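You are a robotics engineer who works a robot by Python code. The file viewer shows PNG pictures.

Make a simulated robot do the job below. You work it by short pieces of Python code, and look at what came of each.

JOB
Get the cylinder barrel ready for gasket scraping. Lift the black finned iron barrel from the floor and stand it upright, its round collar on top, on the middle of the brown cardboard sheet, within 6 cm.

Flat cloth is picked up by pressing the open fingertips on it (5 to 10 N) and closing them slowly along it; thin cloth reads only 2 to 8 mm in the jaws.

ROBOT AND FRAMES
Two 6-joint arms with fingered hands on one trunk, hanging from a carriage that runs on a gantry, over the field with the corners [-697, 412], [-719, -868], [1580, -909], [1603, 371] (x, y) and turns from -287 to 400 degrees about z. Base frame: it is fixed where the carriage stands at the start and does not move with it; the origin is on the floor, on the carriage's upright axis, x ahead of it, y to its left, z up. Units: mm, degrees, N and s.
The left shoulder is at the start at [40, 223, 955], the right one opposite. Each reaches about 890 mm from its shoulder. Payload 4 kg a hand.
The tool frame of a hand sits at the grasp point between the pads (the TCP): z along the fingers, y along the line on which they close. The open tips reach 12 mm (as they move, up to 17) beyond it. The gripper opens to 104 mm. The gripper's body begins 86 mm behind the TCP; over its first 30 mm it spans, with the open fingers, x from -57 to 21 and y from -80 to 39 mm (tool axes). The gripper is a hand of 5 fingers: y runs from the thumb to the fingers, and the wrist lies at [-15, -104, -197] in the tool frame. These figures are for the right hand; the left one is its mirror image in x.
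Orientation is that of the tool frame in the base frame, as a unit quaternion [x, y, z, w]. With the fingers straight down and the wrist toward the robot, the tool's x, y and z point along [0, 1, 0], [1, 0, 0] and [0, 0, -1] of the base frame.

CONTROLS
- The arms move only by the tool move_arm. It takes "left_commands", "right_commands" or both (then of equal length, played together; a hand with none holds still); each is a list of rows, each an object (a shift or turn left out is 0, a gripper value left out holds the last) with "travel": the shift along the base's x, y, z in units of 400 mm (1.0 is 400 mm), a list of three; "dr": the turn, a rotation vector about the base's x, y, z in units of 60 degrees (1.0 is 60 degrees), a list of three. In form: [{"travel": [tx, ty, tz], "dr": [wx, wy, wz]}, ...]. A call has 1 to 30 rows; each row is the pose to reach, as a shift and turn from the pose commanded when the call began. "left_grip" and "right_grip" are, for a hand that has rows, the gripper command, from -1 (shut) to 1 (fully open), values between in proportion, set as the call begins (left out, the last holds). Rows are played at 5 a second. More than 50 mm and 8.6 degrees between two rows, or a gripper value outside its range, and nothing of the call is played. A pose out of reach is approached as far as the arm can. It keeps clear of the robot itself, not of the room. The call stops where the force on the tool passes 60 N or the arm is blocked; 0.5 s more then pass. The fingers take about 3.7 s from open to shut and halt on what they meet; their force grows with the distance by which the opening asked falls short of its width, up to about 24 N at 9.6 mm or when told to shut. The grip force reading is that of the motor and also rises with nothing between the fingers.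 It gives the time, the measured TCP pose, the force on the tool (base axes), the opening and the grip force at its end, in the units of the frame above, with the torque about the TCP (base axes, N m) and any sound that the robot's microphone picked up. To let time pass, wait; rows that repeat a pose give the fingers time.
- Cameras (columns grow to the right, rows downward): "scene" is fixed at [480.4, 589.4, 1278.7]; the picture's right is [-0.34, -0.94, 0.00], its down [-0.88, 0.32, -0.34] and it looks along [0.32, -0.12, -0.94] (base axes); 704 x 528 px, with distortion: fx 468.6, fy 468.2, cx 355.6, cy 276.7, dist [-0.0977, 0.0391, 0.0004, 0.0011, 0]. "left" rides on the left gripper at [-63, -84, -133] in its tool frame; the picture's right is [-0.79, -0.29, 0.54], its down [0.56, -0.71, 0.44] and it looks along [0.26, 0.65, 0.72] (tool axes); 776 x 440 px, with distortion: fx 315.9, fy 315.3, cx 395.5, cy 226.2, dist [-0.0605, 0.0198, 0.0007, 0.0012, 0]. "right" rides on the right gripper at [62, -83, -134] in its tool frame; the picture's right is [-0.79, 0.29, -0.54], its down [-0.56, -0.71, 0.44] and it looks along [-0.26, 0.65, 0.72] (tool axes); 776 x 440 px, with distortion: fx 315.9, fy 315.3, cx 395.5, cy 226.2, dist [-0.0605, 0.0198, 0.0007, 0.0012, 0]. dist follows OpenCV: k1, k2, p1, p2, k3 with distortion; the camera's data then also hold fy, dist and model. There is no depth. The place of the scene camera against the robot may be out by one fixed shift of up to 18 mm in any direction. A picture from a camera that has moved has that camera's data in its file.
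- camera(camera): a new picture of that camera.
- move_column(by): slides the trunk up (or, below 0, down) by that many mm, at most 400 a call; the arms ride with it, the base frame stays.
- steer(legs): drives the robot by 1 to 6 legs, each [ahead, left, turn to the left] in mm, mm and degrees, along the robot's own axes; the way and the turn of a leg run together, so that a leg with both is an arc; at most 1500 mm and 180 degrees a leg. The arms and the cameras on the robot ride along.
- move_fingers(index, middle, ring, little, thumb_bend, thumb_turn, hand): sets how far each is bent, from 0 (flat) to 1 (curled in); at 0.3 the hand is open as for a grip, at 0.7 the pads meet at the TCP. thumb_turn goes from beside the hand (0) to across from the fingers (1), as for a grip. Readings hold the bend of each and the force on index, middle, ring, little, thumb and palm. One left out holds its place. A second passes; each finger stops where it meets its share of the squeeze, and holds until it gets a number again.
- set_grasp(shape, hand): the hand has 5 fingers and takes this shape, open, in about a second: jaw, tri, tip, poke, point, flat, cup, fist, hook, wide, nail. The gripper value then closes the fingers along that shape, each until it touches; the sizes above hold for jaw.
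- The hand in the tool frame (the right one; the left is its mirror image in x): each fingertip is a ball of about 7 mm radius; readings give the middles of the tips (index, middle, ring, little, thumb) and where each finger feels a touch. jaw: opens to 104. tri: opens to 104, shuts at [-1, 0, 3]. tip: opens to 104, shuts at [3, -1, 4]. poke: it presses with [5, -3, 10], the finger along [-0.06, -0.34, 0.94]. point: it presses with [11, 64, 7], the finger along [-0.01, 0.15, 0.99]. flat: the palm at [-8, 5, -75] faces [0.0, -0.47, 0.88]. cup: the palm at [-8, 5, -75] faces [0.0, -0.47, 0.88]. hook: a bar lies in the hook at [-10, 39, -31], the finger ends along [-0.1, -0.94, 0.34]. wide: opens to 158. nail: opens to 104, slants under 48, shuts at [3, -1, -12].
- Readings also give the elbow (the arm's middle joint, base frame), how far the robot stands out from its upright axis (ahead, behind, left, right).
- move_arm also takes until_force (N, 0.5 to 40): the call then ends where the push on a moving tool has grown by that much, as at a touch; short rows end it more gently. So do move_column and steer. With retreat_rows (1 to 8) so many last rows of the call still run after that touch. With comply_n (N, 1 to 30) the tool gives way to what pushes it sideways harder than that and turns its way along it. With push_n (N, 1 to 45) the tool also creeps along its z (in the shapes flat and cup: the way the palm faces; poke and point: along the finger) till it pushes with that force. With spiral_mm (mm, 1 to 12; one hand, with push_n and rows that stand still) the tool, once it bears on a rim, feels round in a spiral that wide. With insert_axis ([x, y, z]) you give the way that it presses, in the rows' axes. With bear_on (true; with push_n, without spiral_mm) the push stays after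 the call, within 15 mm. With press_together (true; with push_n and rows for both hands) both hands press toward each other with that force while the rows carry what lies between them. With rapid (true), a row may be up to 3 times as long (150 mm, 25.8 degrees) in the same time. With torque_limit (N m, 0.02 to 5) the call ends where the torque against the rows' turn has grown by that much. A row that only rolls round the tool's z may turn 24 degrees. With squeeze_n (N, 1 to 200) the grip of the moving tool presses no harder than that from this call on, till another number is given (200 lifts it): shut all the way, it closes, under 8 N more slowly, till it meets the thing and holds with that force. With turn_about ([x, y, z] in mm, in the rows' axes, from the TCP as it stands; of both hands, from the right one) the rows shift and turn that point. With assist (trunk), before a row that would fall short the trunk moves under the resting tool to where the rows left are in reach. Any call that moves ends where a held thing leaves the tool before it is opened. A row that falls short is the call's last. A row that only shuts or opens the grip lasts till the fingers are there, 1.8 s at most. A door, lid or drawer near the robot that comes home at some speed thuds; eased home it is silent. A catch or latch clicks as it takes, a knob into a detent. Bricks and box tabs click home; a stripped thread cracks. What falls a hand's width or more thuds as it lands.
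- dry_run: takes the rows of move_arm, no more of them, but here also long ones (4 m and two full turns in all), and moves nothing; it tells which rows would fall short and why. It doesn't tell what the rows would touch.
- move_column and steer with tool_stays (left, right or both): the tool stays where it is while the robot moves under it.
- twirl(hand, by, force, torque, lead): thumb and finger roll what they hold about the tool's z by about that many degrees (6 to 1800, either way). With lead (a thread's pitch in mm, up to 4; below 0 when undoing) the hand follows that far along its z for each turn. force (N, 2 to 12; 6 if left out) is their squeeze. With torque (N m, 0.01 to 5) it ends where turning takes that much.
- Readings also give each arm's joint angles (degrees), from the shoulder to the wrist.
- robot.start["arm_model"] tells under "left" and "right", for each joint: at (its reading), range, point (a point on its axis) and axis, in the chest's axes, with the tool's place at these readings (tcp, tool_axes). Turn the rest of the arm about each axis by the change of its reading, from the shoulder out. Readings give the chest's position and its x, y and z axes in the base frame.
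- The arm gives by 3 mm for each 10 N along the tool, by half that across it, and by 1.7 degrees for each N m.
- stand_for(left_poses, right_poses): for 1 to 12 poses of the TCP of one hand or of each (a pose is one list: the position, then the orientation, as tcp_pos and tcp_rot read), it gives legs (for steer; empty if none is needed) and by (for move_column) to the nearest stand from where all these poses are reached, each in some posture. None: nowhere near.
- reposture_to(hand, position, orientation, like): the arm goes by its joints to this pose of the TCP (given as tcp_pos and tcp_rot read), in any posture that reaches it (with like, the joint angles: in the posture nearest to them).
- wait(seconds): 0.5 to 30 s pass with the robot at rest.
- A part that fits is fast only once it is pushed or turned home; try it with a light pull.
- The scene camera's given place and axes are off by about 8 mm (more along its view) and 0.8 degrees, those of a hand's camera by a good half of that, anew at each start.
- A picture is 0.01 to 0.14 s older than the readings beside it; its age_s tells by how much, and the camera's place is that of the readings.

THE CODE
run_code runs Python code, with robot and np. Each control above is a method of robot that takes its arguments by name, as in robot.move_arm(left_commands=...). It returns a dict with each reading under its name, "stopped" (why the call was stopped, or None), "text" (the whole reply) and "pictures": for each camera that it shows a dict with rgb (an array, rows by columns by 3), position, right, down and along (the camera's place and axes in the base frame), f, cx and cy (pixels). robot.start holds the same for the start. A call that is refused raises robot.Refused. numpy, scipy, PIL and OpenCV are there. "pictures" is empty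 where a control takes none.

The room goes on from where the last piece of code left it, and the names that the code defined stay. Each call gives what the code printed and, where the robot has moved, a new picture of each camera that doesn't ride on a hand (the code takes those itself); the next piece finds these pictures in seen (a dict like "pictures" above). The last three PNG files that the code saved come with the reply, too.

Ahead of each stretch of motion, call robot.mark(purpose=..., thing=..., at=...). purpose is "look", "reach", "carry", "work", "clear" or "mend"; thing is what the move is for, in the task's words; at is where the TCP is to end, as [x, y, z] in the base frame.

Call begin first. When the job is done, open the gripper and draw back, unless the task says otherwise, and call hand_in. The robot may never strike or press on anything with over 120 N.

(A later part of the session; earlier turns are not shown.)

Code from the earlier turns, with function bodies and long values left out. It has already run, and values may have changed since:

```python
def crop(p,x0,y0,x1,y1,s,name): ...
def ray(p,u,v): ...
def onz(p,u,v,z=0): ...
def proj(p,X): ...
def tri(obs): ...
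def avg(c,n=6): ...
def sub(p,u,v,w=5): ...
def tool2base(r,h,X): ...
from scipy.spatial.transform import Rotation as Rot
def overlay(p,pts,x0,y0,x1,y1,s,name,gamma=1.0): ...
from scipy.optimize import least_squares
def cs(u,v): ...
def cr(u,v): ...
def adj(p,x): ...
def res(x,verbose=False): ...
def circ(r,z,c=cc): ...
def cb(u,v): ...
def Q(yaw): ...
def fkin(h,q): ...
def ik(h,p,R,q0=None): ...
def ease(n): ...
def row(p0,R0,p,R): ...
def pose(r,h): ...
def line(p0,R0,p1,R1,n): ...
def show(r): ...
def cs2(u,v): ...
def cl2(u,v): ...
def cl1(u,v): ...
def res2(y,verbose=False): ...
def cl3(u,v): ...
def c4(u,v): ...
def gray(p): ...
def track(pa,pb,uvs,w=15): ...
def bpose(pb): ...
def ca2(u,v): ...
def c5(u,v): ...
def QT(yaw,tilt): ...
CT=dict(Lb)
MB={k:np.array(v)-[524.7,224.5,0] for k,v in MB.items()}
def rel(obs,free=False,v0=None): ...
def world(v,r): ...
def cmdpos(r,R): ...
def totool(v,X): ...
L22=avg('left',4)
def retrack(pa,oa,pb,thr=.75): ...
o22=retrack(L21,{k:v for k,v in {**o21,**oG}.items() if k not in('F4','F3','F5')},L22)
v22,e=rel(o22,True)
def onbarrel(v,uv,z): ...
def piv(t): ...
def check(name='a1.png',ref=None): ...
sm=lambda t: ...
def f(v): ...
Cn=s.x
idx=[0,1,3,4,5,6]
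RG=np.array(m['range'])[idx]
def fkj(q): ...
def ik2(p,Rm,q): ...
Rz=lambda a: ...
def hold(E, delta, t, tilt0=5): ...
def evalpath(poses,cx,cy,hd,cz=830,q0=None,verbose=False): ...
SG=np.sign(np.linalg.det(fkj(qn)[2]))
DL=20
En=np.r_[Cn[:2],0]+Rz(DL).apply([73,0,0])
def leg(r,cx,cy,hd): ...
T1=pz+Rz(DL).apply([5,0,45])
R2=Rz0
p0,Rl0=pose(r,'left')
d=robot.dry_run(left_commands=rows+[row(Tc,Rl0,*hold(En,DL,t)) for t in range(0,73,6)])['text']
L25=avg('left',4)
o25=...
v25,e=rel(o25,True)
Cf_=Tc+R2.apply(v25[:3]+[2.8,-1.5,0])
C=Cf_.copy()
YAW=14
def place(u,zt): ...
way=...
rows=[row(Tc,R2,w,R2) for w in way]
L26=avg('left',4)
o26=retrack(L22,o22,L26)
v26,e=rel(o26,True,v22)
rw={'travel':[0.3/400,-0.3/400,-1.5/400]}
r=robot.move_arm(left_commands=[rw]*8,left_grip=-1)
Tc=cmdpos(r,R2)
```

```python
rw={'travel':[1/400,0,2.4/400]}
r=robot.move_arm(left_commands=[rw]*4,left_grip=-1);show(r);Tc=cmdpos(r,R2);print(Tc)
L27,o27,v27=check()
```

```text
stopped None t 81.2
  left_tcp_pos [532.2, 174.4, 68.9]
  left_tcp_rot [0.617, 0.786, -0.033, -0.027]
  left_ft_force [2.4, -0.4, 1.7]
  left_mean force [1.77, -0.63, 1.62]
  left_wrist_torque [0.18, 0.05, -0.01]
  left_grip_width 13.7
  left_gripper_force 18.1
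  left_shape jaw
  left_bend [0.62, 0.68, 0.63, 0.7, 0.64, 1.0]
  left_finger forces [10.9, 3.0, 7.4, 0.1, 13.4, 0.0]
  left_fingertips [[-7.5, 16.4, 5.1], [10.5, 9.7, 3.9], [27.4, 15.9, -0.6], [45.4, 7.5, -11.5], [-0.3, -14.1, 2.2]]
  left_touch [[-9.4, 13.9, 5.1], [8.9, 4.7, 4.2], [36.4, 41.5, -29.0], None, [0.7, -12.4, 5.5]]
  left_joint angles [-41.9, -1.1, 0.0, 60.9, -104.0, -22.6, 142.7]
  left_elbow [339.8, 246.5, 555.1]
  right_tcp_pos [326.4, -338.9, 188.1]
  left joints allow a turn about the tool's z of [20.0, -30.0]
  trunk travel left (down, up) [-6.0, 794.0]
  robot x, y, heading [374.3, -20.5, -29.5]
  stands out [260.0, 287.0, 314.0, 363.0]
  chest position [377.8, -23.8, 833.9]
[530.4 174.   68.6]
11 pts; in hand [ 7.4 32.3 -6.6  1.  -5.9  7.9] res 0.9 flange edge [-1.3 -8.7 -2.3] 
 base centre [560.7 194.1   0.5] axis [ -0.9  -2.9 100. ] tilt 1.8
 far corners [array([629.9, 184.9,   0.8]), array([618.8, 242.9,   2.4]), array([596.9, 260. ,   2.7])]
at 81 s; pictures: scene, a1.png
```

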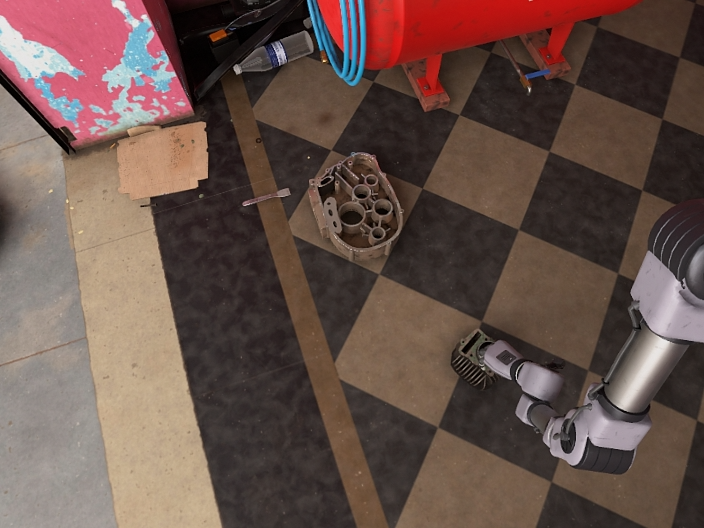

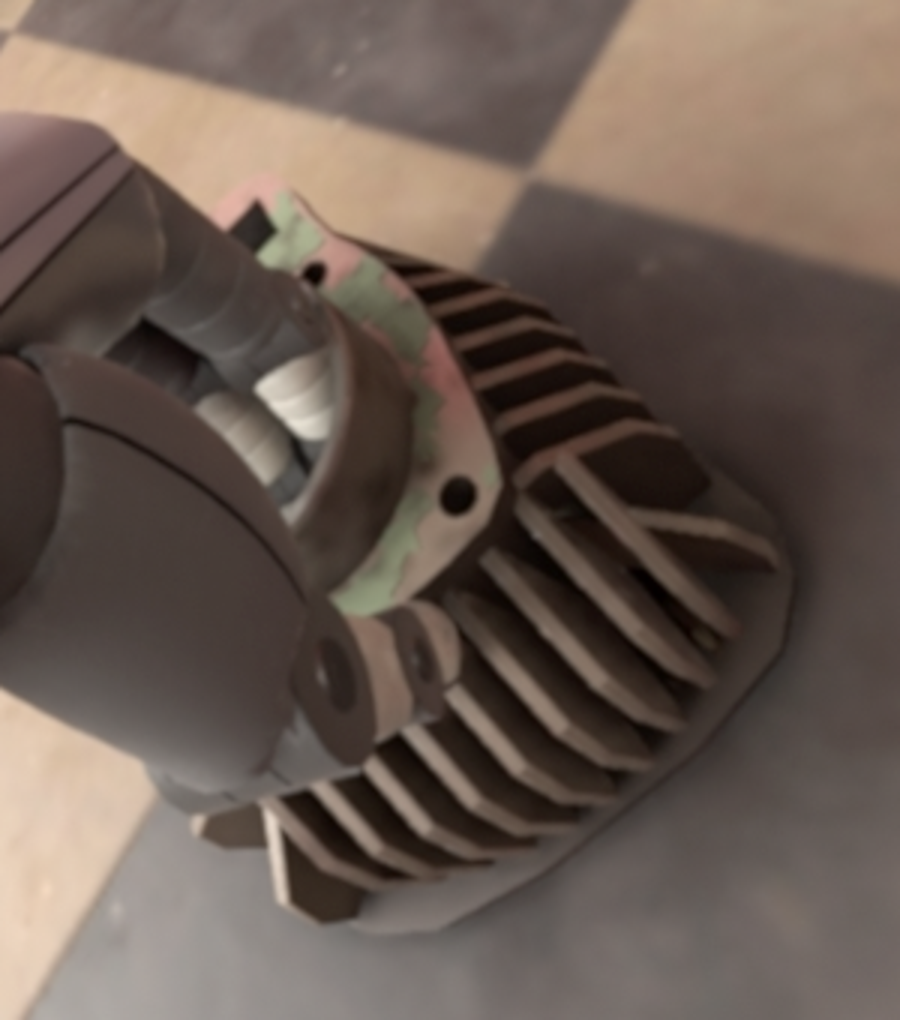

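```python
robot.mark(purpose='carry',thing='cylinder barrel',at=[1470,885,72])
T2=Tc.copy();C=np.array([559.0,193.7,0])
ax=Rz(DL).apply([0,1,0]);E=C+Rz(DL).apply([73,0,0])
def piv(t):
    R=Rot.from_rotvec(ax*np.radians(t));return E+R.apply(T2-E),R*R2
rows=[row(*piv(0),*piv(25*s)) for s in ease(12)]
d=robot.dry_run(left_commands=rows)['text'];print(d);assert 'fall short' not in d
r=robot.move_arm(left_commands=rows);show(r)
L28,o28,v28=check()
```

```text
every row is in reach
left fingertips at the last pose, as now bent (base frame): [[580.0, 183.0, 95.0], [571.0, 198.0, 98.0], [573.0, 217.0, 98.0], [568.0, 234.0, 112.0], [554.0, 184.0, 112.0]]
stopped None t 83.9
  left_tcp_pos [565.2, 186.4, 106.3]
  left_tcp_rot [0.596, 0.761, -0.214, -0.139]
  left_ft_force [-0.3, 1.4, -13.5]
  left_wrist_torque [0.17, -0.15, 0.06]
  left_grip_width 7.4
  left_gripper_force 24.2
  left_shape jaw
  left_bend [0.62, 0.68, 0.64, 0.71, 0.65, 1.0]
  left_finger forces [17.5, 6.5, 7.3, 0.1, 20.0, 0.0]
  left_fingertips [[-6.8, 16.4, 4.0], [10.0, 8.9, 5.1], [27.4, 14.9, -0.5], [45.1, 7.2, -12.4], [0.1, -12.9, 2.3]]
  left_touch [[-8.4, 13.6, 5.6], [8.7, 5.6, 4.8], [29.3, 12.0, -0.4], None, [1.1, -8.1, 1.3]]
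  left_joint angles [-41.4, 2.0, 0.0, 89.1, -3.3, -40.6, 48.0]
  left_elbow [351.6, 263.8, 555.2]
  right_tcp_pos [322.5, -339.1, 187.8]
  left joints allow a turn about the tool's z of [190.0, -140.0]
  trunk travel left (down, up) [-6.0, 794.0]
  robot x, y, heading [374.3, -20.5, -29.5]
  stands out [260.0, 288.0, 366.0, 364.0]
  chest position [377.2, -23.3, 832.1]
10 pts; in hand [ 7.8 32.7 -3.8 -1.9 -8.5  7.4] res 10.1 flange edge [-0.7 -8.1  2.2] 
 base centre [566.8 192.6  26.2] axis [32.9 15.2 93.2] tilt 21.2
 far corners [array([632.5, 182.1,   4.7]), array([620.2, 239.6,  -0.3]), array([599.1, 257. ,   4.3])]
at 84 s; pictures: scene, a1.png
```

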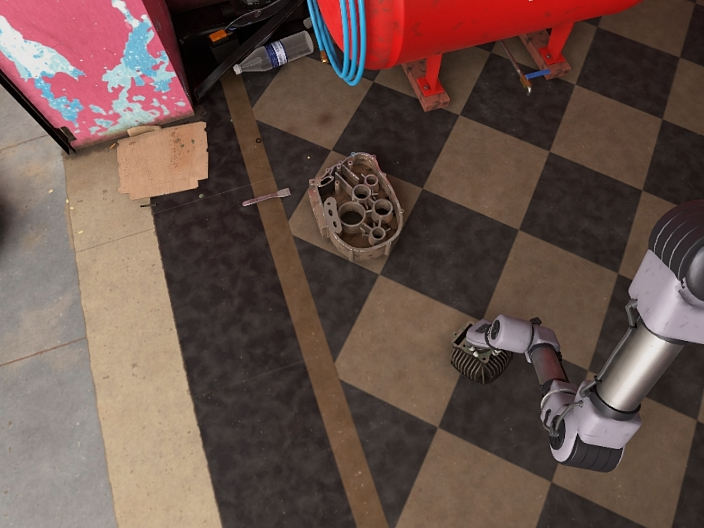

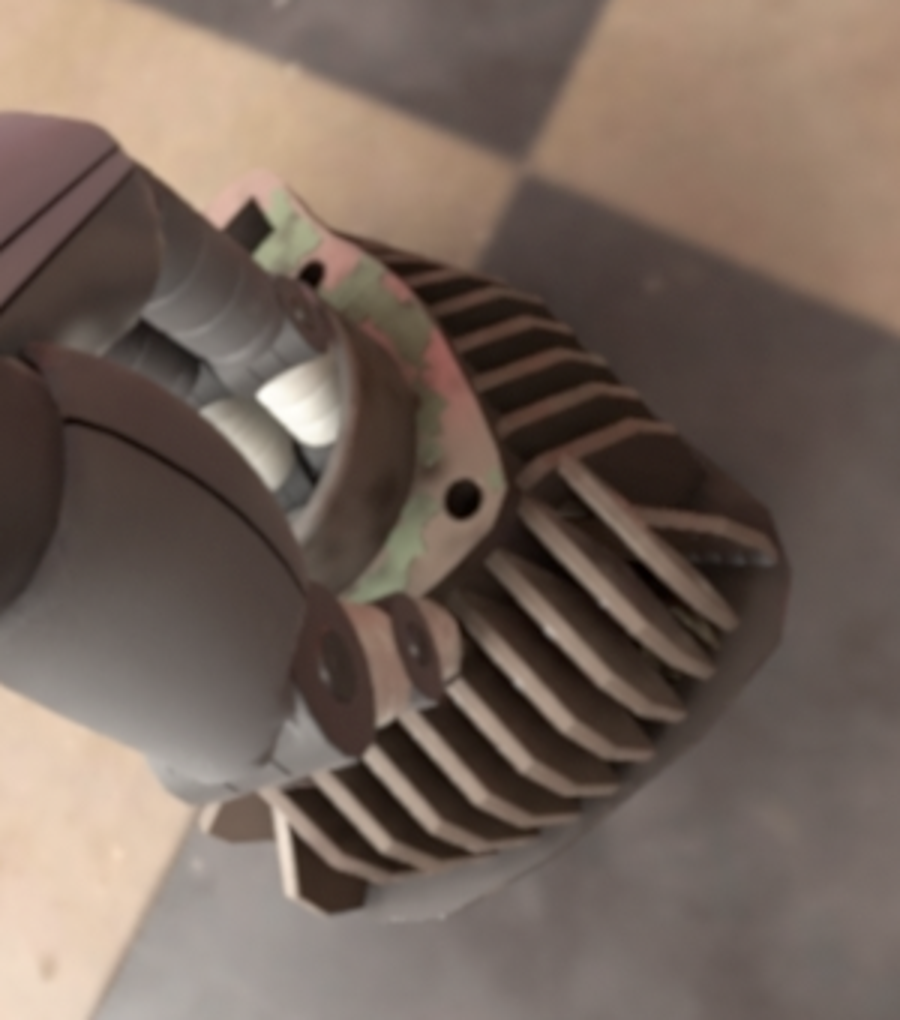

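```python
def relr(obs,v0):
    X=np.array([MB[k] for k in obs]);U=np.array(list(obs.values()))
    def f(v): return (proj(CT,(Q(0).inv()*Rot.from_rotvec(np.radians(v[3:]))).apply(X-[0,0,72.5])+v[:3])-U).ravel()
    s=least_squares(f,v0,loss='soft_l1',f_scale=.7);s=least_squares(f,s.x,loss='cauchy',f_scale=.7)
    e=np.linalg.norm(s.fun.reshape(-1,2),axis=1);return s.x,{k:obs[k] for k,x_ in zip(obs,e) if x_<2}
REF=[L22,o22,v22]
def check(name='a1.png'):
    p=avg('left',4);o=retrack(REF[0],REF[1],p,.6);overlay(p,[],280,100,580,440,3,name,0.8)
    if len(o)<5: print('lost track',list(o));return p,o,None
    v,o=relr(o,REF[2]);pb,Rb=world(v+[3,-1.5,0,0,0,0],r);a=Rb.apply([0,0,1])
    print(len(o),'pts; in hand',v,'flange edge',totool(v,[-42,-3,72.5]),'\n base centre',pb,'axis',100*a,'tilt',round(np.degrees(np.arccos(a[2])),1))
    print(' far corners',[pb+Rb.apply(X) for X in [(61,-34,0),(72,24,0),(58,48,0)]])
    return p,o,v
L28,o28,v28=check('a0.png')
assert totool(v28,[-42,-3,72.5])[2]<1.5
rows=[]
for s in ease(14):
    p,R=piv(25+35*s);rows.append(row(*piv(25),p+[0,0,-1.0*s],R))
d=robot.dry_run(left_commands=rows)['text'];print(d);assert 'fall short' not in d
r=robot.move_arm(left_commands=rows);show(r);Tc,Rc=p+[0,0,-1.0],R
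L29,o29,v29=check()
```

```text
9 pts; in hand [ 7.1 31.2 -7.1  1.1 -7.7  8.3] flange edge [-1.8 -9.5 -1.4] 
 base centre [565.2 195.7  30.2] axis [35.8 10.4 92.8] tilt 21.9
 far corners [array([630. , 185.5,   6.3]), array([618.3, 243.4,   4.3]), array([597.5, 260.7,  10.4])]
every row is in reach
left fingertips at the last pose, as now bent (base frame): [[640.0, 205.0, 110.0], [632.0, 221.0, 114.0], [634.0, 239.0, 110.0], [636.0, 259.0, 120.0], [628.0, 211.0, 136.0]]
stopped None t 87.0
  left_tcp_pos [636.2, 211.3, 126.6]
  left_tcp_rot [0.523, 0.665, -0.451, -0.286]
  left_ft_force [0.8, -2.6, -1.7]
  left_wrist_torque [0.15, -0.03, 0.1]
  left_grip_width 7.4
  left_gripper_force 24.0
  left_shape jaw
  left_bend [0.62, 0.68, 0.65, 0.71, 0.65, 1.0]
  left_finger forces [16.8, 5.7, 5.2, 0.2, 23.7, 0.1]
  left_fingertips [[-6.8, 16.4, 4.0], [10.6, 9.3, 4.1], [27.4, 14.9, -0.5], [45.1, 7.2, -12.4], [0.1, -12.9, 2.3]]
  left_touch [[-8.0, 13.3, 5.0], [9.2, 4.1, 4.4], [30.6, 10.9, -0.5], None, [0.5, -9.2, 1.6]]
  left_joint angles [-19.1, 21.7, 0.0, 73.1, 46.5, -75.6, 28.6]
  left_elbow [517.1, 298.1, 524.4]
  right_tcp_pos [324.4, -339.2, 187.4]
  left joints allow a turn about the tool's z of [50.0, -80.0]
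  trunk travel left (down, up) [-6.0, 794.0]
  robot x, y, heading [374.3, -20.5, -29.5]
  stands out [260.0, 287.0, 501.0, 364.0]
  chest position [378.0, -23.8, 833.0]
9 pts; in hand [ 7.3 30.6 -7.5  0.6 -7.1  9.1] flange edge [ -2.3 -10.1  -2.3] 
 base centre [594.6 204.9  63.7] axis [79.7 27.3 53.9] tilt 57.4
 far corners [array([636.5, 187.4,  10.6]), array([621.3, 244.1,   4.4]), array([605.9, 263.3,  17.5])]
at 87 s; pictures: scene, a0.png, a1.png
```

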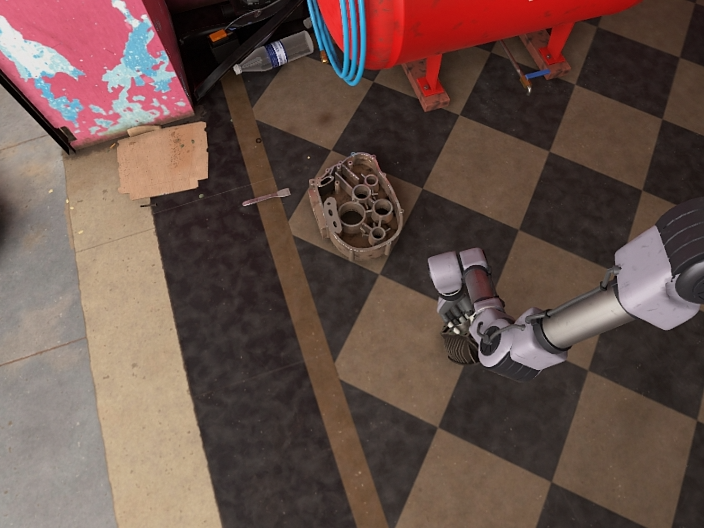

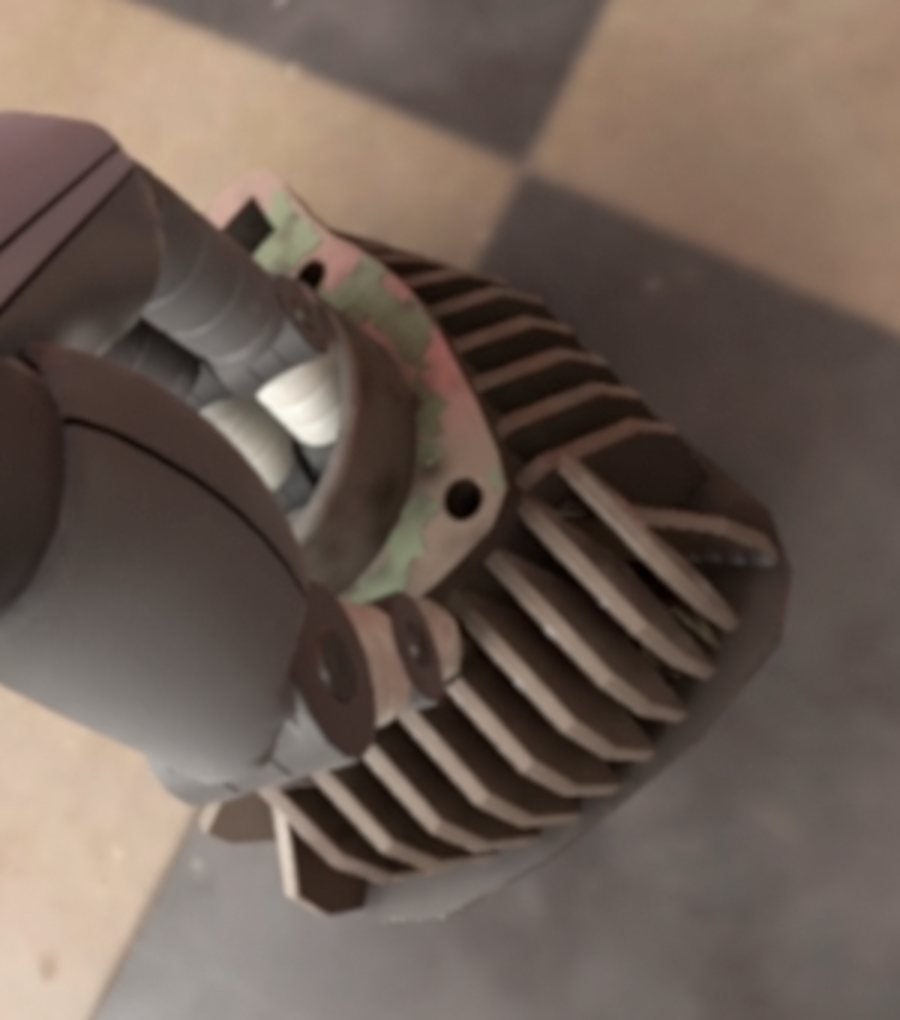

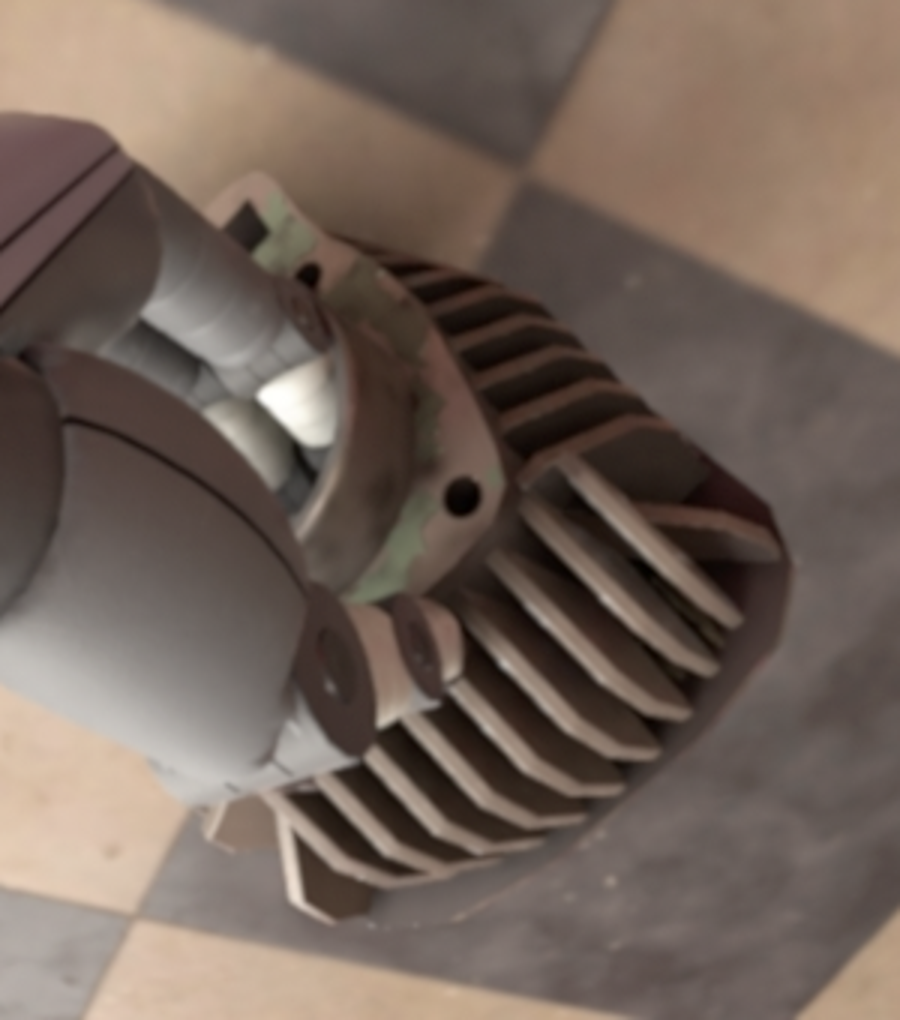

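```python
REF=[L29,o29,v29]
def brief(r):
    print(r['stopped'],r['time'],'tcp',r['left_tcp_pos'],'F',r.get('left_mean force'),r['left_ft_force'],'T',r['left_wrist_torque'],'grip',r['left_gripper_force'],'\n bend',r['left_bend'],'ff',r['left_finger forces'],'\n tips',r['left_fingertips'],'\n touch',r.get('left_touch'))
rows=[{'travel':[0,0,z/400]} for z in (1.2,2.5,3.8,5,5,5)]
r=robot.move_arm(left_commands=rows);brief(r);Tc=Tc+[0,0,5]
L30,o30,v30=check()
```

```text
None 88.3 tcp [633.5, 211.8, 129.1] F [-0.98, 0.76, -15.33] [-0.7, 0.8, -15.8] T [0.16, -0.13, 0.03] grip 24.1 
 bend [0.61, 0.67, 0.63, 0.71, 0.65, 1.0] ff [21.0, 8.0, 6.4, 0.0, 18.9, 0.0] 
 tips [[-7.1, 17.7, 5.5], [9.9, 9.7, 4.4], [27.3, 16.8, -0.2], [45.1, 7.2, -12.4], [0.1, -12.1, 2.8]] 
 touch [[-8.6, 13.7, 6.2], [8.5, 5.9, 5.2], [29.9, 13.4, 1.0], None, [0.5, -6.3, 2.4]]
9 pts; in hand [ 7.1 32.2 -7.2  0.5 -7.6  7.7] flange edge [-1.5 -8.6 -1.7] 
 base centre [592.8 205.4  64.1] axis [79.2 27.1 54.7] tilt 56.8
 far corners [array([635.3, 186.5,  11.9]), array([620.9, 243.3,   4.6]), array([605.6, 262.8,  17.1])]
at 88 s; pictures: scene, a1.png
```

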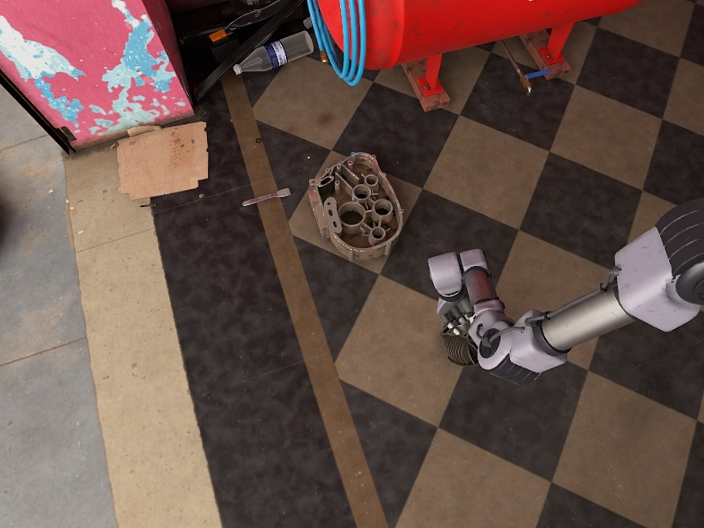

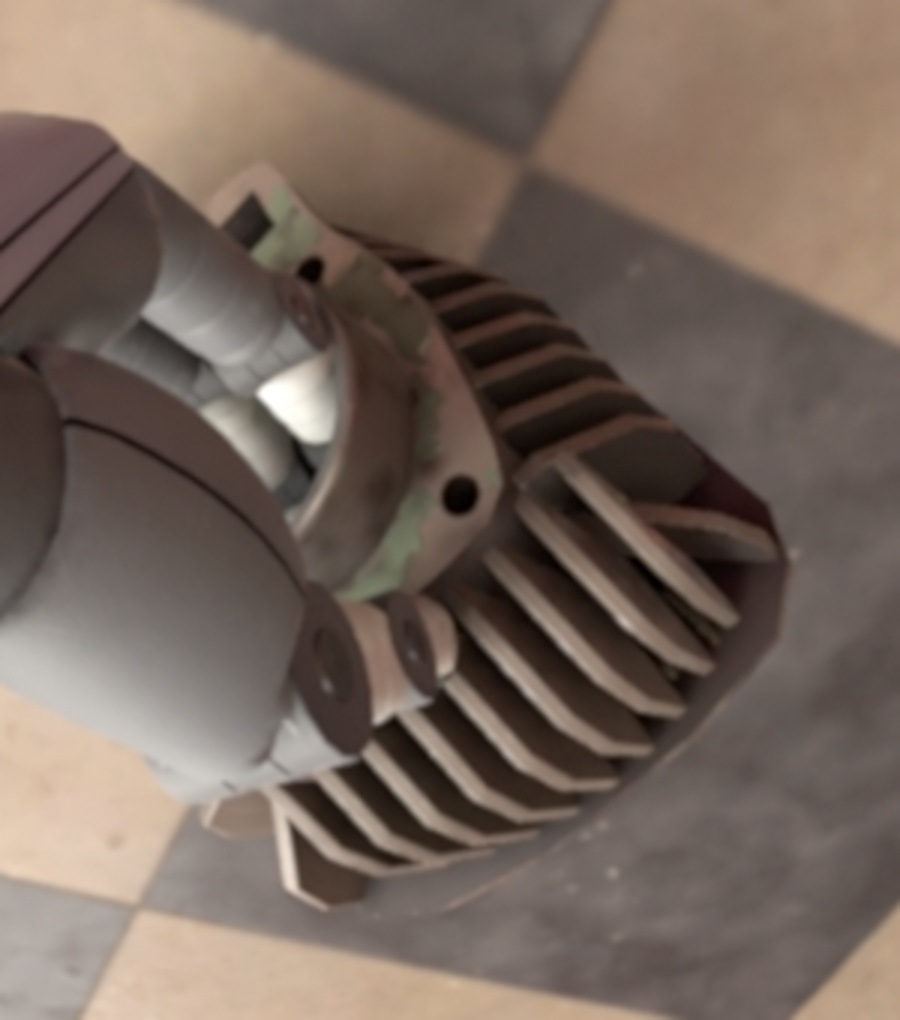

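```python
rows=[{'travel':[0,0,z/400]} for z in (1,2,3,4,4,4,4)]
r=robot.move_arm(left_commands=rows);brief(r);Tc=Tc+[0,0,4]
L31,o31,v31=check()
```

```text
None 89.8 tcp [633.3, 212.3, 132.6] F [-0.61, 0.19, -20.27] [0.6, 0.5, -20.2] T [-0.02, -0.23, 0.02] grip 24.0 
 bend [0.6, 0.65, 0.6, 0.71, 0.66, 1.0] ff [21.0, 9.4, 10.0, 0.0, 16.8, 0.1] 
 tips [[-6.3, 18.1, 4.7], [9.9, 12.7, 5.0], [28.4, 19.3, 0.6], [45.1, 7.2, -12.4], [1.2, -10.0, 1.9]] 
 touch [[-8.9, 14.7, 5.7], [9.2, 8.9, 6.4], [30.4, 17.1, 3.7], None, [1.2, -5.8, 0.1]]
9 pts; in hand [ 6.3 34.  -7.7 -0.5 -8.6  5.3] flange edge [-0.6 -7.1 -1.5] 
 base centre [595.5 203.9  65.1] axis [77.4 28.9 56.3] tilt 55.7
 far corners [array([639.6, 182.7,  15.4]), array([625.9, 239.2,   5.2]), array([610.2, 259.3,  16.4])]
at 90 s; pictures: scene, a1.png
```

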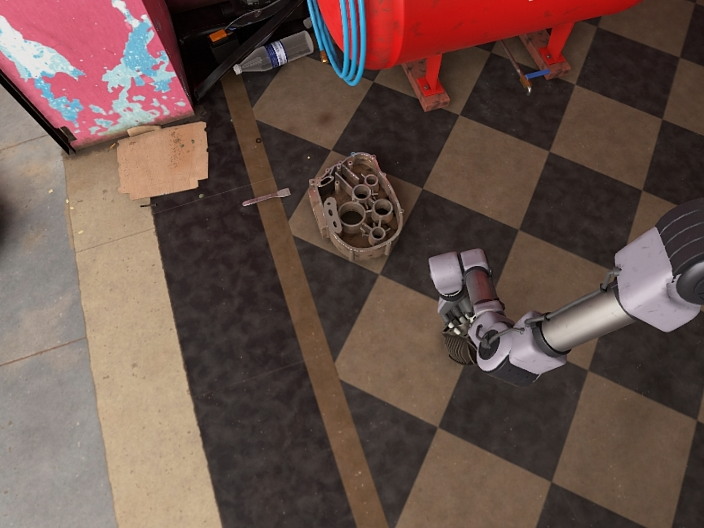

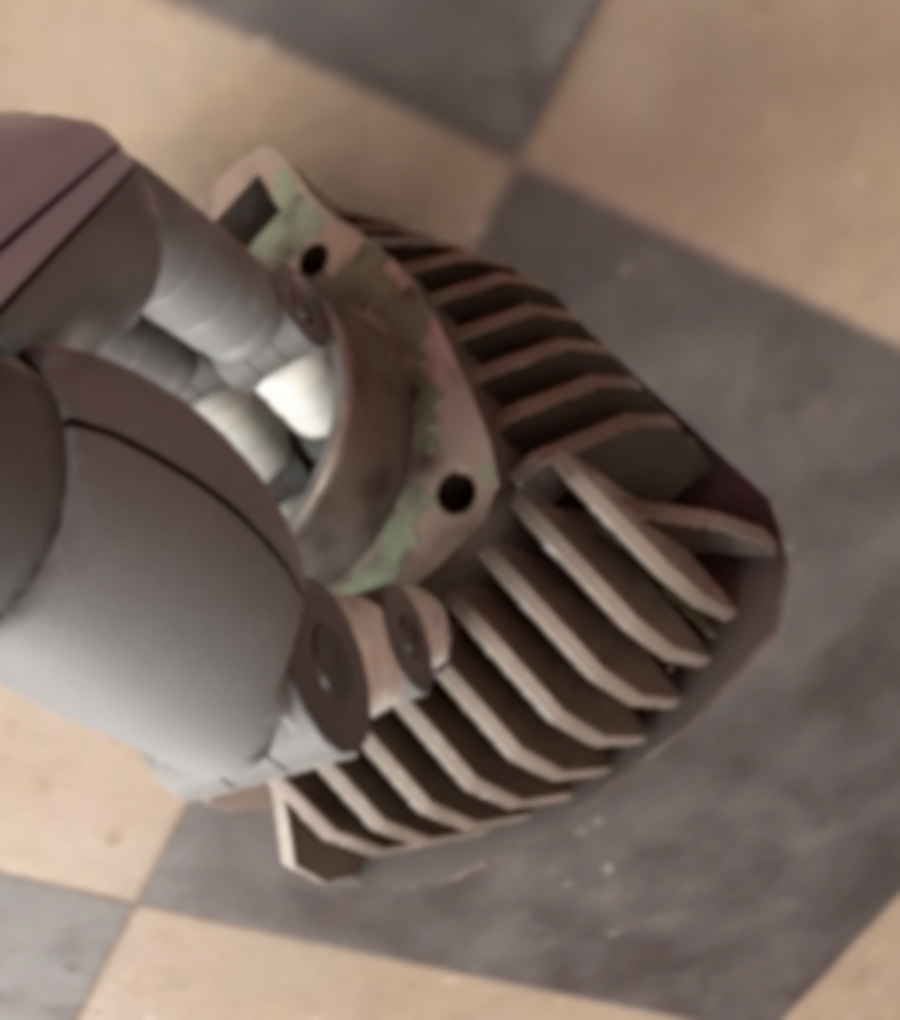

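```python
REF=[L31,o31,v31]
rows=[{'travel':[0,0,z/400]} for z in (1,2,3,4,5,5,5,5)]
r=robot.move_arm(left_commands=rows);brief(r);Tc=Tc+[0,0,5]
L32,o32,v32=check()
```

```text
None 91.6 tcp [632.2, 211.8, 137.8] F [-0.26, -0.19, -22.59] [0.1, -0.7, -21.8] T [-0.09, -0.34, 0.01] grip 24.2 
 bend [0.6, 0.65, 0.59, 0.71, 0.68, 1.0] ff [23.9, 9.1, 12.7, 0.0, 11.2, 0.0] 
 tips [[-6.3, 18.1, 4.7], [10.2, 13.1, 4.8], [27.5, 20.0, 2.3], [45.1, 7.2, -12.4], [-0.2, -0.6, -0.5]] 
 touch [[-8.7, 15.2, 4.4], [9.2, 8.0, 6.0], [31.1, 19.3, 6.3], None, [-0.2, 3.7, -3.0]]
8 pts; in hand [  5.3  33.3  -5.6   1.2 -15.7   4.7] flange edge [-1.  -6.8  5.9] 
 base centre [597.3 205.1  62.9] axis [70.8 24.3 66.3] tilt 48.5
 far corners [array([646.6, 184.7,  17.8]), array([635.5, 241.9,   8.6]), array([619.1, 262. ,  18.7])]
at 92 s; pictures: scene, a1.png
```

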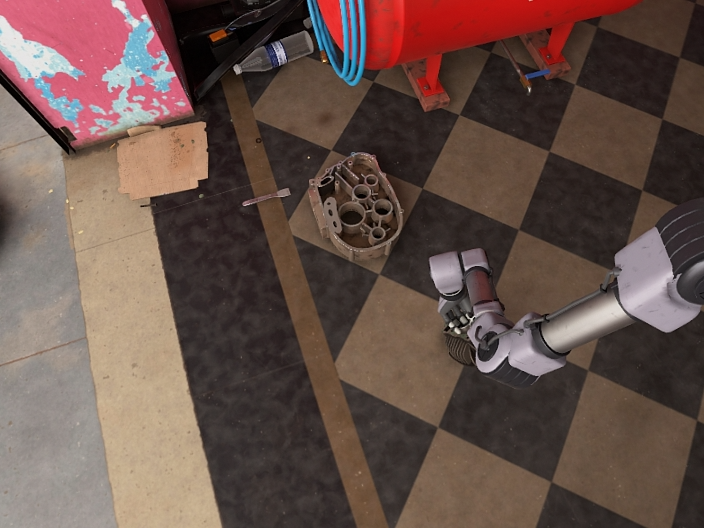

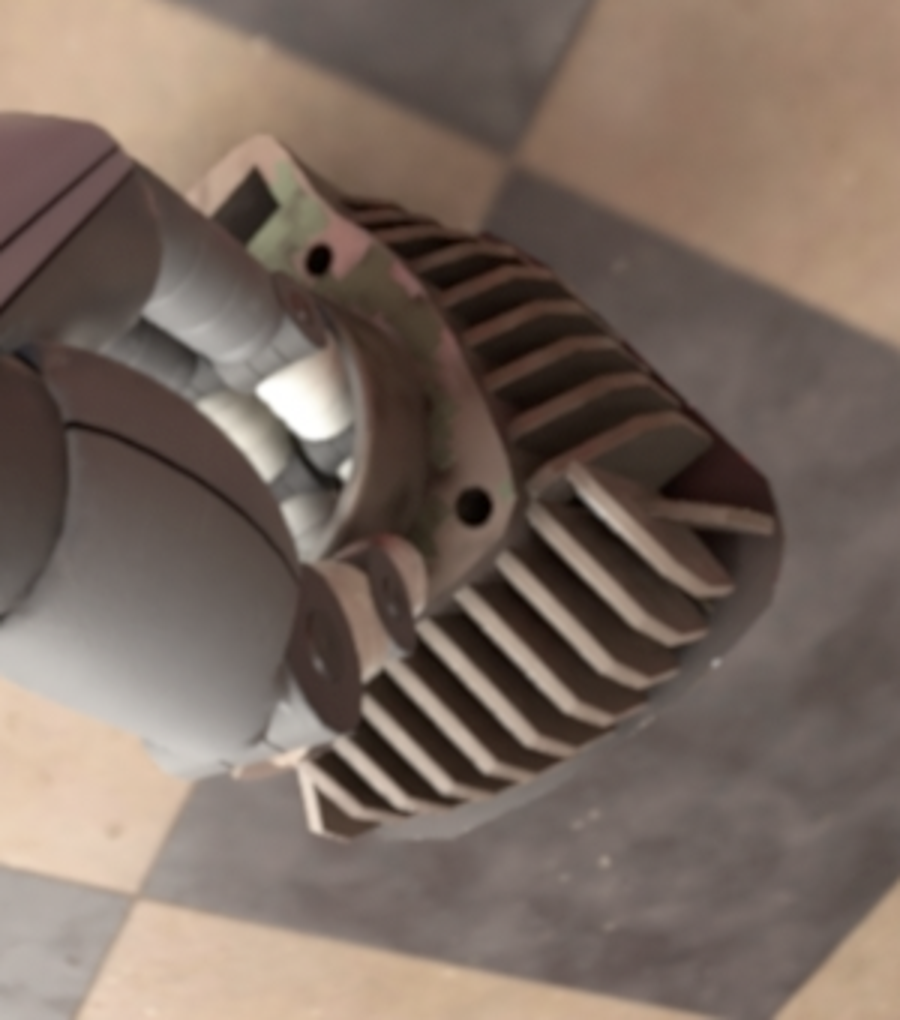

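```python
REF=[L32,retrack(L31,o31,L32,.5),v32];REF[1]={k:tuple(proj(CT,totool(v32,MB[k]))[0]) for k in ['h2','h3','slotR','F5','F6','F7','F8','G8','G7','G6','D']}
EAR=np.array([75,24,0.])
def hand_for(Ew,delta,t,v):
    Rb=Rz(delta)*Rot.from_euler('y',t,degrees=True)
    Rh=Rb*Rot.from_rotvec(np.radians(v[3:])).inv()*Q(0)
    fc=np.array(Ew)+Rb.apply(np.array([0,0,72.5])-EAR)
    return fc-Rh.apply(v[:3]+[3,-1.5,0]),Rh
def wallgap(P): return np.hypot(max(0,1653-P[0]),max(0,755-P[1]))
def plan(poses,cx,cy,hd,cz=829,verbose=False):
    q=np.array([15,10,50,60,-50,0.]);Ri=Rz(-hd);worst=lim=gap=1e9;xm=0
    for p,R in poses:
        q,e,sv,Pp=ik2(Ri.apply(p-[cx,cy,cz]),(Ri*R).as_matrix(),q)
        if e>1 and not verbose: return None
        a=Rz(hd).apply(fkj(q)[2][3:,4]/250);w=Rz(hd).apply(Pp[4])+[cx,cy,cz];el=Rz(hd).apply(Pp[2])+[cx,cy,cz]
        S_=[(w,48),(w+65*a,48),(el,70),(p+R.apply([15,-60,-140]),45),(p+R.apply([40,20,-60]),30),(p+R.apply([-63,-90,-140]),30)]
        g=min(wallgap(P)-rr for P,rr in S_);xm=max(xm,max(P[0]+rr for P,rr in S_))
        if verbose: print(p,q,round(e,1),round(sv*SG,1),'wrist',w,'elbow',el,'gap',round(g))
        gap=min(gap,g);worst=min(worst,sv*SG);lim=min(lim,(q-RG[:,0]).min(),(RG[:,1]-q).min())
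    return worst,lim,gap,xm
out=[]
for Cf in ([1495,880,3.],[1490,875,3.]):
 for df in (-15,-30,-45,-60):
  Ef=np.array(Cf)+Rz(df).apply(EAR)
  for ds in (-70,-85,-100,-115):
    poses=[hand_for(Ef,df+(ds-df)*min(1,t/45),t,v32) for t in (56,45,35,25,15,8,0)]
    for hd in (-29,-15,0):
        for cx in (1180,1220,1260,1300):
            o=plan(poses,cx,375,hd)
            if o and o[0]>15 and o[1]>3: out.append((round(o[2]),round(float(o[0]),1),round(o[3]),cx,hd,df,ds,Cf[1]))
out.sort(reverse=True)
for c in (1180,1220,1260,1300):
    print(c,[o for o in out if o[3]==c and o[1]>22][:8])
```

```text
1180 [(38, 31.9, 1615, 1180, -15, -30, -100, 875), (38, 24.8, 1615, 1180, -29, -15, -115, 875), (36, 31.9, 1617, 1180, -15, -30, -115, 875), (34, 24.8, 1619, 1180, -29, -15, -100, 875), (32, 35.8, 1621, 1180, -15, -15, -100, 875), (31, 26.8, 1622, 1180, -15, -30, -100, 880), (30, 32.0, 1623, 1180, -15, -15, -115, 875), (29, 31.9, 1625, 1180, -15, -30, -85, 875)]
1220 [(50, 30.8, 1603, 1220, -15, -45, -115, 875), (47, 30.9, 1606, 1220, -15, -45, -100, 875), (45, 25.5, 1608, 1220, -29, -30, -115, 875), (44, 24.4, 1609, 1220, -15, -45, -115, 880), (42, 26.2, 1611, 1220, -29, -15, -115, 875), (42, 24.4, 1611, 1220, -15, -45, -100, 880), (41, 37.0, 1612, 1220, -15, -30, -115, 875), (38, 37.0, 1615, 1220, -15, -30, -100, 875)]
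1260 [(61, 30.5, 1592, 1260, -15, -60, -100, 875), (60, 30.5, 1593, 1260, -15, -60, -115, 875), (56, 23.4, 1597, 1260, -15, -60, -100, 880), (55, 23.4, 1598, 1260, -15, -60, -115, 880), (54, 27.4, 1599, 1260, 0, -60, -100, 875), (53, 30.5, 1606, 1260, -15, -60, -85, 875), (53, 27.4, 1606, 1260, 0, -60, -85, 875), (52, 27.4, 1601, 1260, 0, -60, -115, 875)]
1300 [(61, 37.2, 1592, 1300, -15, -60, -100, 875), (60, 37.2, 1593, 1300, -15, -60, -115, 875), (56, 43.0, 1597, 1300, 0, -60, -100, 875), (56, 33.2, 1597, 1300, -15, -60, -100, 880), (55, 33.2, 1598, 1300, -15, -60, -115, 880), (54, 43.0, 1599, 1300, 0, -60, -115, 875), (53, 43.0, 1606, 1300, 0, -60, -85, 875), (53, 37.2, 1606, 1300, -15, -60, -85, 875)]
at 92 s; pictures: none, as the robot has not moved
```

```python
Cf=np.array([1490,877,3.]);df,ds=-45,-95
Ef=Cf+Rz(df).apply(EAR)
poses=[hand_for(Ef,df+(ds-df)*min(1,t/45),t,v32) for t in (54,45,35,25,15,8,0)]
print(plan(poses,1240,375,-15,verbose=True))
Tc=cmdpos(r,Rc);print(Tc)
hd=-29.5;dyaw=(ds+15+hd)-19
Tt=np.array([378,-24,0])+Rz(hd).apply([60,480,0]);Tt[2]=Tc[2]+45
n=30;rows=[];ps=[]
for t in np.arange(1,n+1)/n:
    s=sm(t);p=Tc+(Tt-Tc)*s;p[2]=Tc[2]+45*sm(t/.45)
    R=Rz(dyaw*s)*Rot.from_rotvec(ax*np.radians(6*sm(t/.35)))*Rc
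    rows.append(row(Tc,Rc,p,R));ps.append((p,R))
evalpath(ps[::3]+[ps[-1]],378,-24,hd,832,q0=np.array(r['left_joint angles'])[idx],verbose=True)
print(robot.dry_run(left_commands=rows)['text'])
```

```text
[1530.6  845.3  134.8] [-15.   12.6  62.7 -22.  -60.3 -67.2] 0.0 91.5 wrist [1543.3  694.3  299.4] elbow [1300.1  667.4  496.8] gap 59
[1532.4  865.8  132.9] [-17.4  18.4  68.   -5.4 -59.3 -75.4] 0.0 101.8 wrist [1547.5  742.3  318.8] elbow [1297.8  702.8  508.4] gap 57
[1525.8  882.1  127. ] [-17.1  25.2  68.3  15.3 -60.3 -75. ] 0.0 106.3 wrist [1560.8  797.8  331.3] elbow [1313.6  737.8  522.6] gap 44
[1512.3  894.7  117.4] [-18.   31.3  65.6  35.6 -56.2 -75.1] 0.0 89.2 wrist [1552.   853.8  333.8] elbow [1322.5  768.9  540.1] gap 53
[1493.9  901.1  104.3] [-19.3  35.6  60.2  56.8 -49.5 -79.3] 0.0 66.9 wrist [1522.5  902.4  326.2] elbow [1326.4  790.2  555.1] gap 67
[1479.5  901.    93.2] [-19.6  37.3  54.4  73.3 -44.9 -86.5] 0.0 51.7 wrist [1491.6  928.1  315. ] elbow [1329.2  797.9  561. ] gap 83
[1462.9  896.1   79. ] [ -17.6   37.8   43.3   95.4  -42.6 -101.4] 0.0 33.8 wrist [1449.   946.5  296.6] elbow [1339.2  797.7  560.8] gap 105
(np.float64(33.77987581778302), np.float64(19.597597930614906), np.float64(44.244928171870924), np.float64(1608.755071828129))
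[635.7 212.5 139.5]
[635.8 213.  140.2] [-21.   23.   77.3  47.5 -77.5  30.3] 0.0 97.4 wrist [756.1 281.2 316.2] elbow [514.2 309.3 525.4]
[637.2 219.8 149. ] [-19.5  23.1  76.9  46.2 -82.   25.9] 0.0 97.0 wrist [769.  276.8 320.6] elbow [522.2 305.9 523.5]
[639.9 233.4 163.3] [-16.9  22.4  76.5  41.3 -89.4  17.3] 0.0 96.7 wrist [787.8 263.3 328.5] elbow [532.  295.9 518.9]
[643.7 251.8 177. ] [-15.1  20.2  77.3  31.5 -96.    5.4] 0.0 99.5 wrist [798.4 239.9 338.2] elbow [533.4 280.9 512.3]
[648.1 273.3 184.3] [-15.3  16.8  78.9  18.1 -98.4  -9.6] 0.0 106.3 wrist [791.4 213.6 345.5] elbow [521.3 265.1 506.2]
[652.7 295.9 184.5] [-17.2  12.9  79.8   3.8 -95.8 -25.9] 0.0 114.1 wrist [768.5 192.5 345.6] elbow [499.6 251.9 502.6]
[657.2 318.  184.5] [-21.3  10.   81.7  -8.5 -89.5 -40.4] 0.0 119.8 wrist [733.8 182.9 345.6] elbow [469.6 249.3 505.3]
[661.2 337.6 184.5] [-26.5   8.5  83.7 -17.6 -81.2 -51.9] 0.0 119.2 wrist [696.  186.3 345.6] elbow [439.2 256.1 513.9]
[664.3 353.  184.5] [-31.2   8.3  85.  -23.4 -72.9 -59.6] 0.0 113.5 wrist [664.1 197.7 345.7] elbow [415.8 267.6 525.1]
[666.2 362.3 184.5] [-34.3   8.6  85.5 -26.5 -67.3 -63.5] 0.0 107.8 wrist [644.7 208.5 345.7] elbow [403.  277.1 533.8]
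[666.6 364.2 184.5] [-34.9   8.7  85.5 -27.1 -66.1 -64.3] 0.0 106.4 wrist [640.7 211.1 345.6] elbow [400.5 279.3 535.7]
every row is in reach
left fingertips at the last pose, as now bent (base frame): [[658.0, 366.0, 167.0], [675.0, 362.0, 170.0], [689.0, 350.0, 161.0], [703.0, 336.0, 178.0], [667.0, 364.0, 186.0]]
at 92 s; pictures: scene
```

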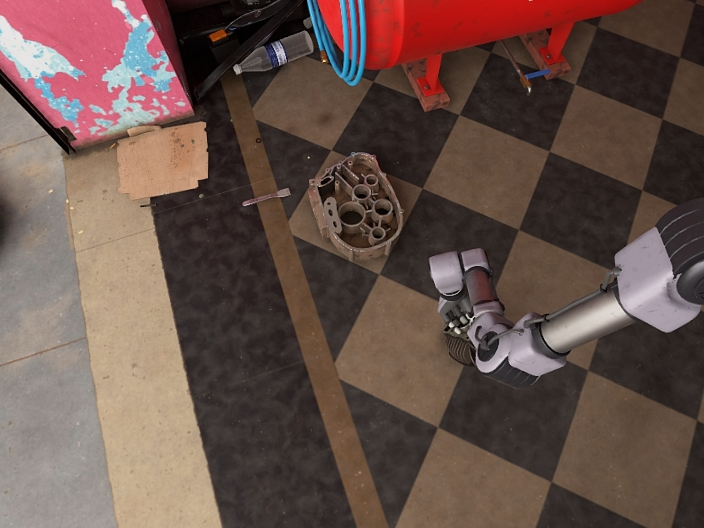

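```python
rows=[]
for t in np.arange(1,n+1)/n:
    s=sm((t-.08)/.92);p=Tc+(Tt-Tc)*s;p[2]=Tc[2]+42*sm(t/.8)
    R=Rz(dyaw*s)*Rot.from_rotvec(ax*np.radians(6*sm(t/.25)))*Rc
    rows.append(row(Tc,Rc,p,R))
robot.mark(purpose='carry',thing='cylinder barrel',at=[1463,896,79])
r=robot.move_arm(left_commands=rows);brief(r);Tc,Rc=p,R;print(r['stands out'])
L33,o33,v33=check()
```

```text
None 98.0 tcp [663.8, 362.0, 180.6] F None [-0.1, -0.6, -22.1] T [-0.36, 0.32, 0.03] grip 24.6 
 bend [0.6, 0.65, 0.59, 0.71, 0.68, 1.0] ff [28.5, 9.5, 17.7, 0.0, 11.0, 0.0] 
 tips [[-6.3, 18.1, 4.7], [10.2, 13.1, 4.8], [27.5, 20.0, 2.3], [45.1, 7.2, -12.4], [-0.2, -0.6, -0.5]] 
 touch [[-9.5, 14.7, 4.5], [10.3, 8.9, 6.0], [31.4, 18.6, 6.5], None, [0.3, 3.6, -2.9]]
[260.0, 288.0, 489.0, 366.0]
4 pts; in hand [  3.1  28.   -9.7   1.9 -19.8   4.2] flange edge [ -2.7 -11.1   4.7] 
 base centre [680.  397.  112.6] axis [-26.2 -73.1  63. ] tilt 51.0
 far corners [array([633.7, 373.3,  65.9]), array([685.4, 346.5,  56.2]), array([711.2, 346.2,  66.6])]
at 98 s; pictures: scene, a1.png
```

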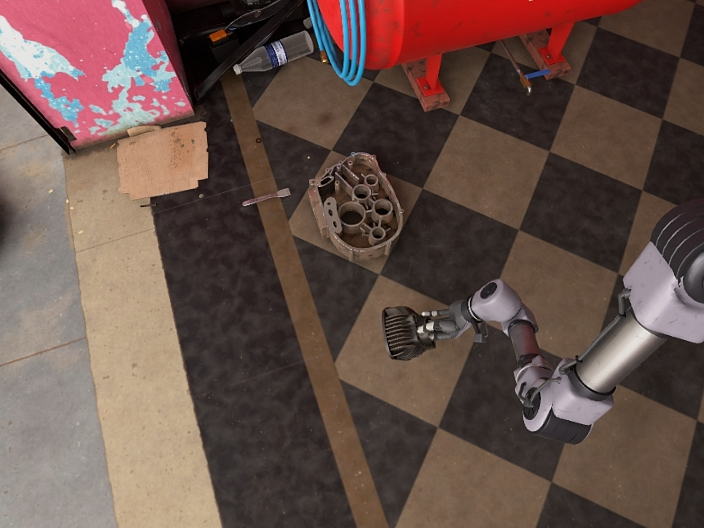

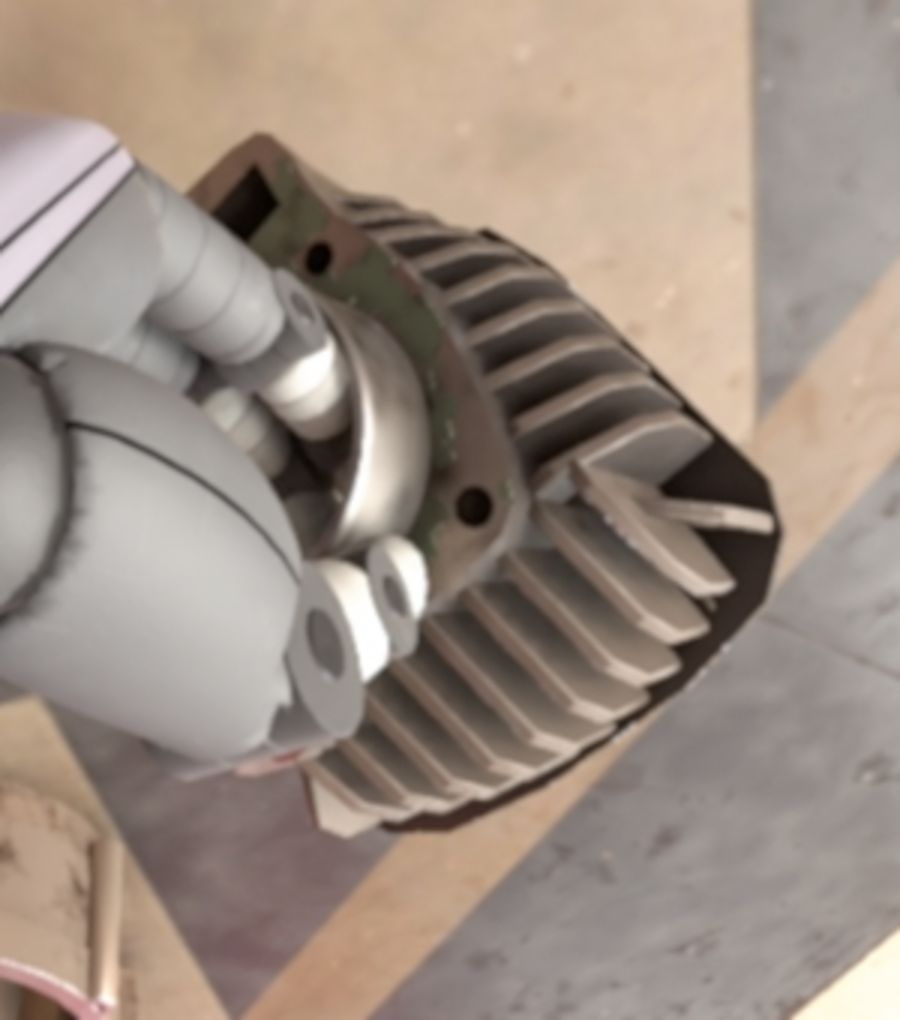

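```python
REF=[L33,REF[1],v32]
r=robot.steer(legs=[leg(r,800,372,-15)]);brief(r);print(r['robot x, y, heading'],r['chest position'],r['stands out'],r['right_tcp_pos'])
L34,o34,v34=check('a0.png');overlay(L34,[],0,0,776,440,1,'a1.png',0.8)
R7=avg('right',3);overlay(R7,[],0,0,776,440,1,'a2.png',0.8)
```

```text
None 101.9 tcp [985.0, 817.0, 180.6] F None [-0.4, 0.6, -22.8] T [-0.42, 0.16, -0.01] grip 23.8 
 bend [0.6, 0.64, 0.58, 0.71, 0.68, 1.0] ff [27.7, 9.6, 18.5, 0.0, 11.2, 0.0] 
 tips [[-6.3, 18.1, 4.7], [10.2, 13.1, 4.8], [27.5, 20.0, 2.3], [45.1, 7.2, -12.4], [-0.2, -0.6, -0.5]] 
 touch [[-8.9, 14.6, 5.6], [8.6, 8.8, 7.2], [30.9, 19.9, 6.8], None, [0.6, 3.9, -3.2]]
[805.4, 373.8, -14.8] [802.6, 369.3, 832.9] [260.0, 288.0, 491.0, 365.0] [831.3, 50.4, 188.0]
10 pts; in hand [  5.7  34.   -4.5   1.3 -15.9   5. ] flange edge [-0.8 -6.   7.1] 
 base centre [994.1 860.8 109.1] axis [ -6.7 -81.7  57.3] tilt 55.0
 far corners [array([956.6, 829.1,  59.4]), array([1013.8,  817.6,   49.9]), array([1038.5,  823.5,   61.1])]
at 102 s; pictures: scene, a0.png, a1.png, a2.png
```

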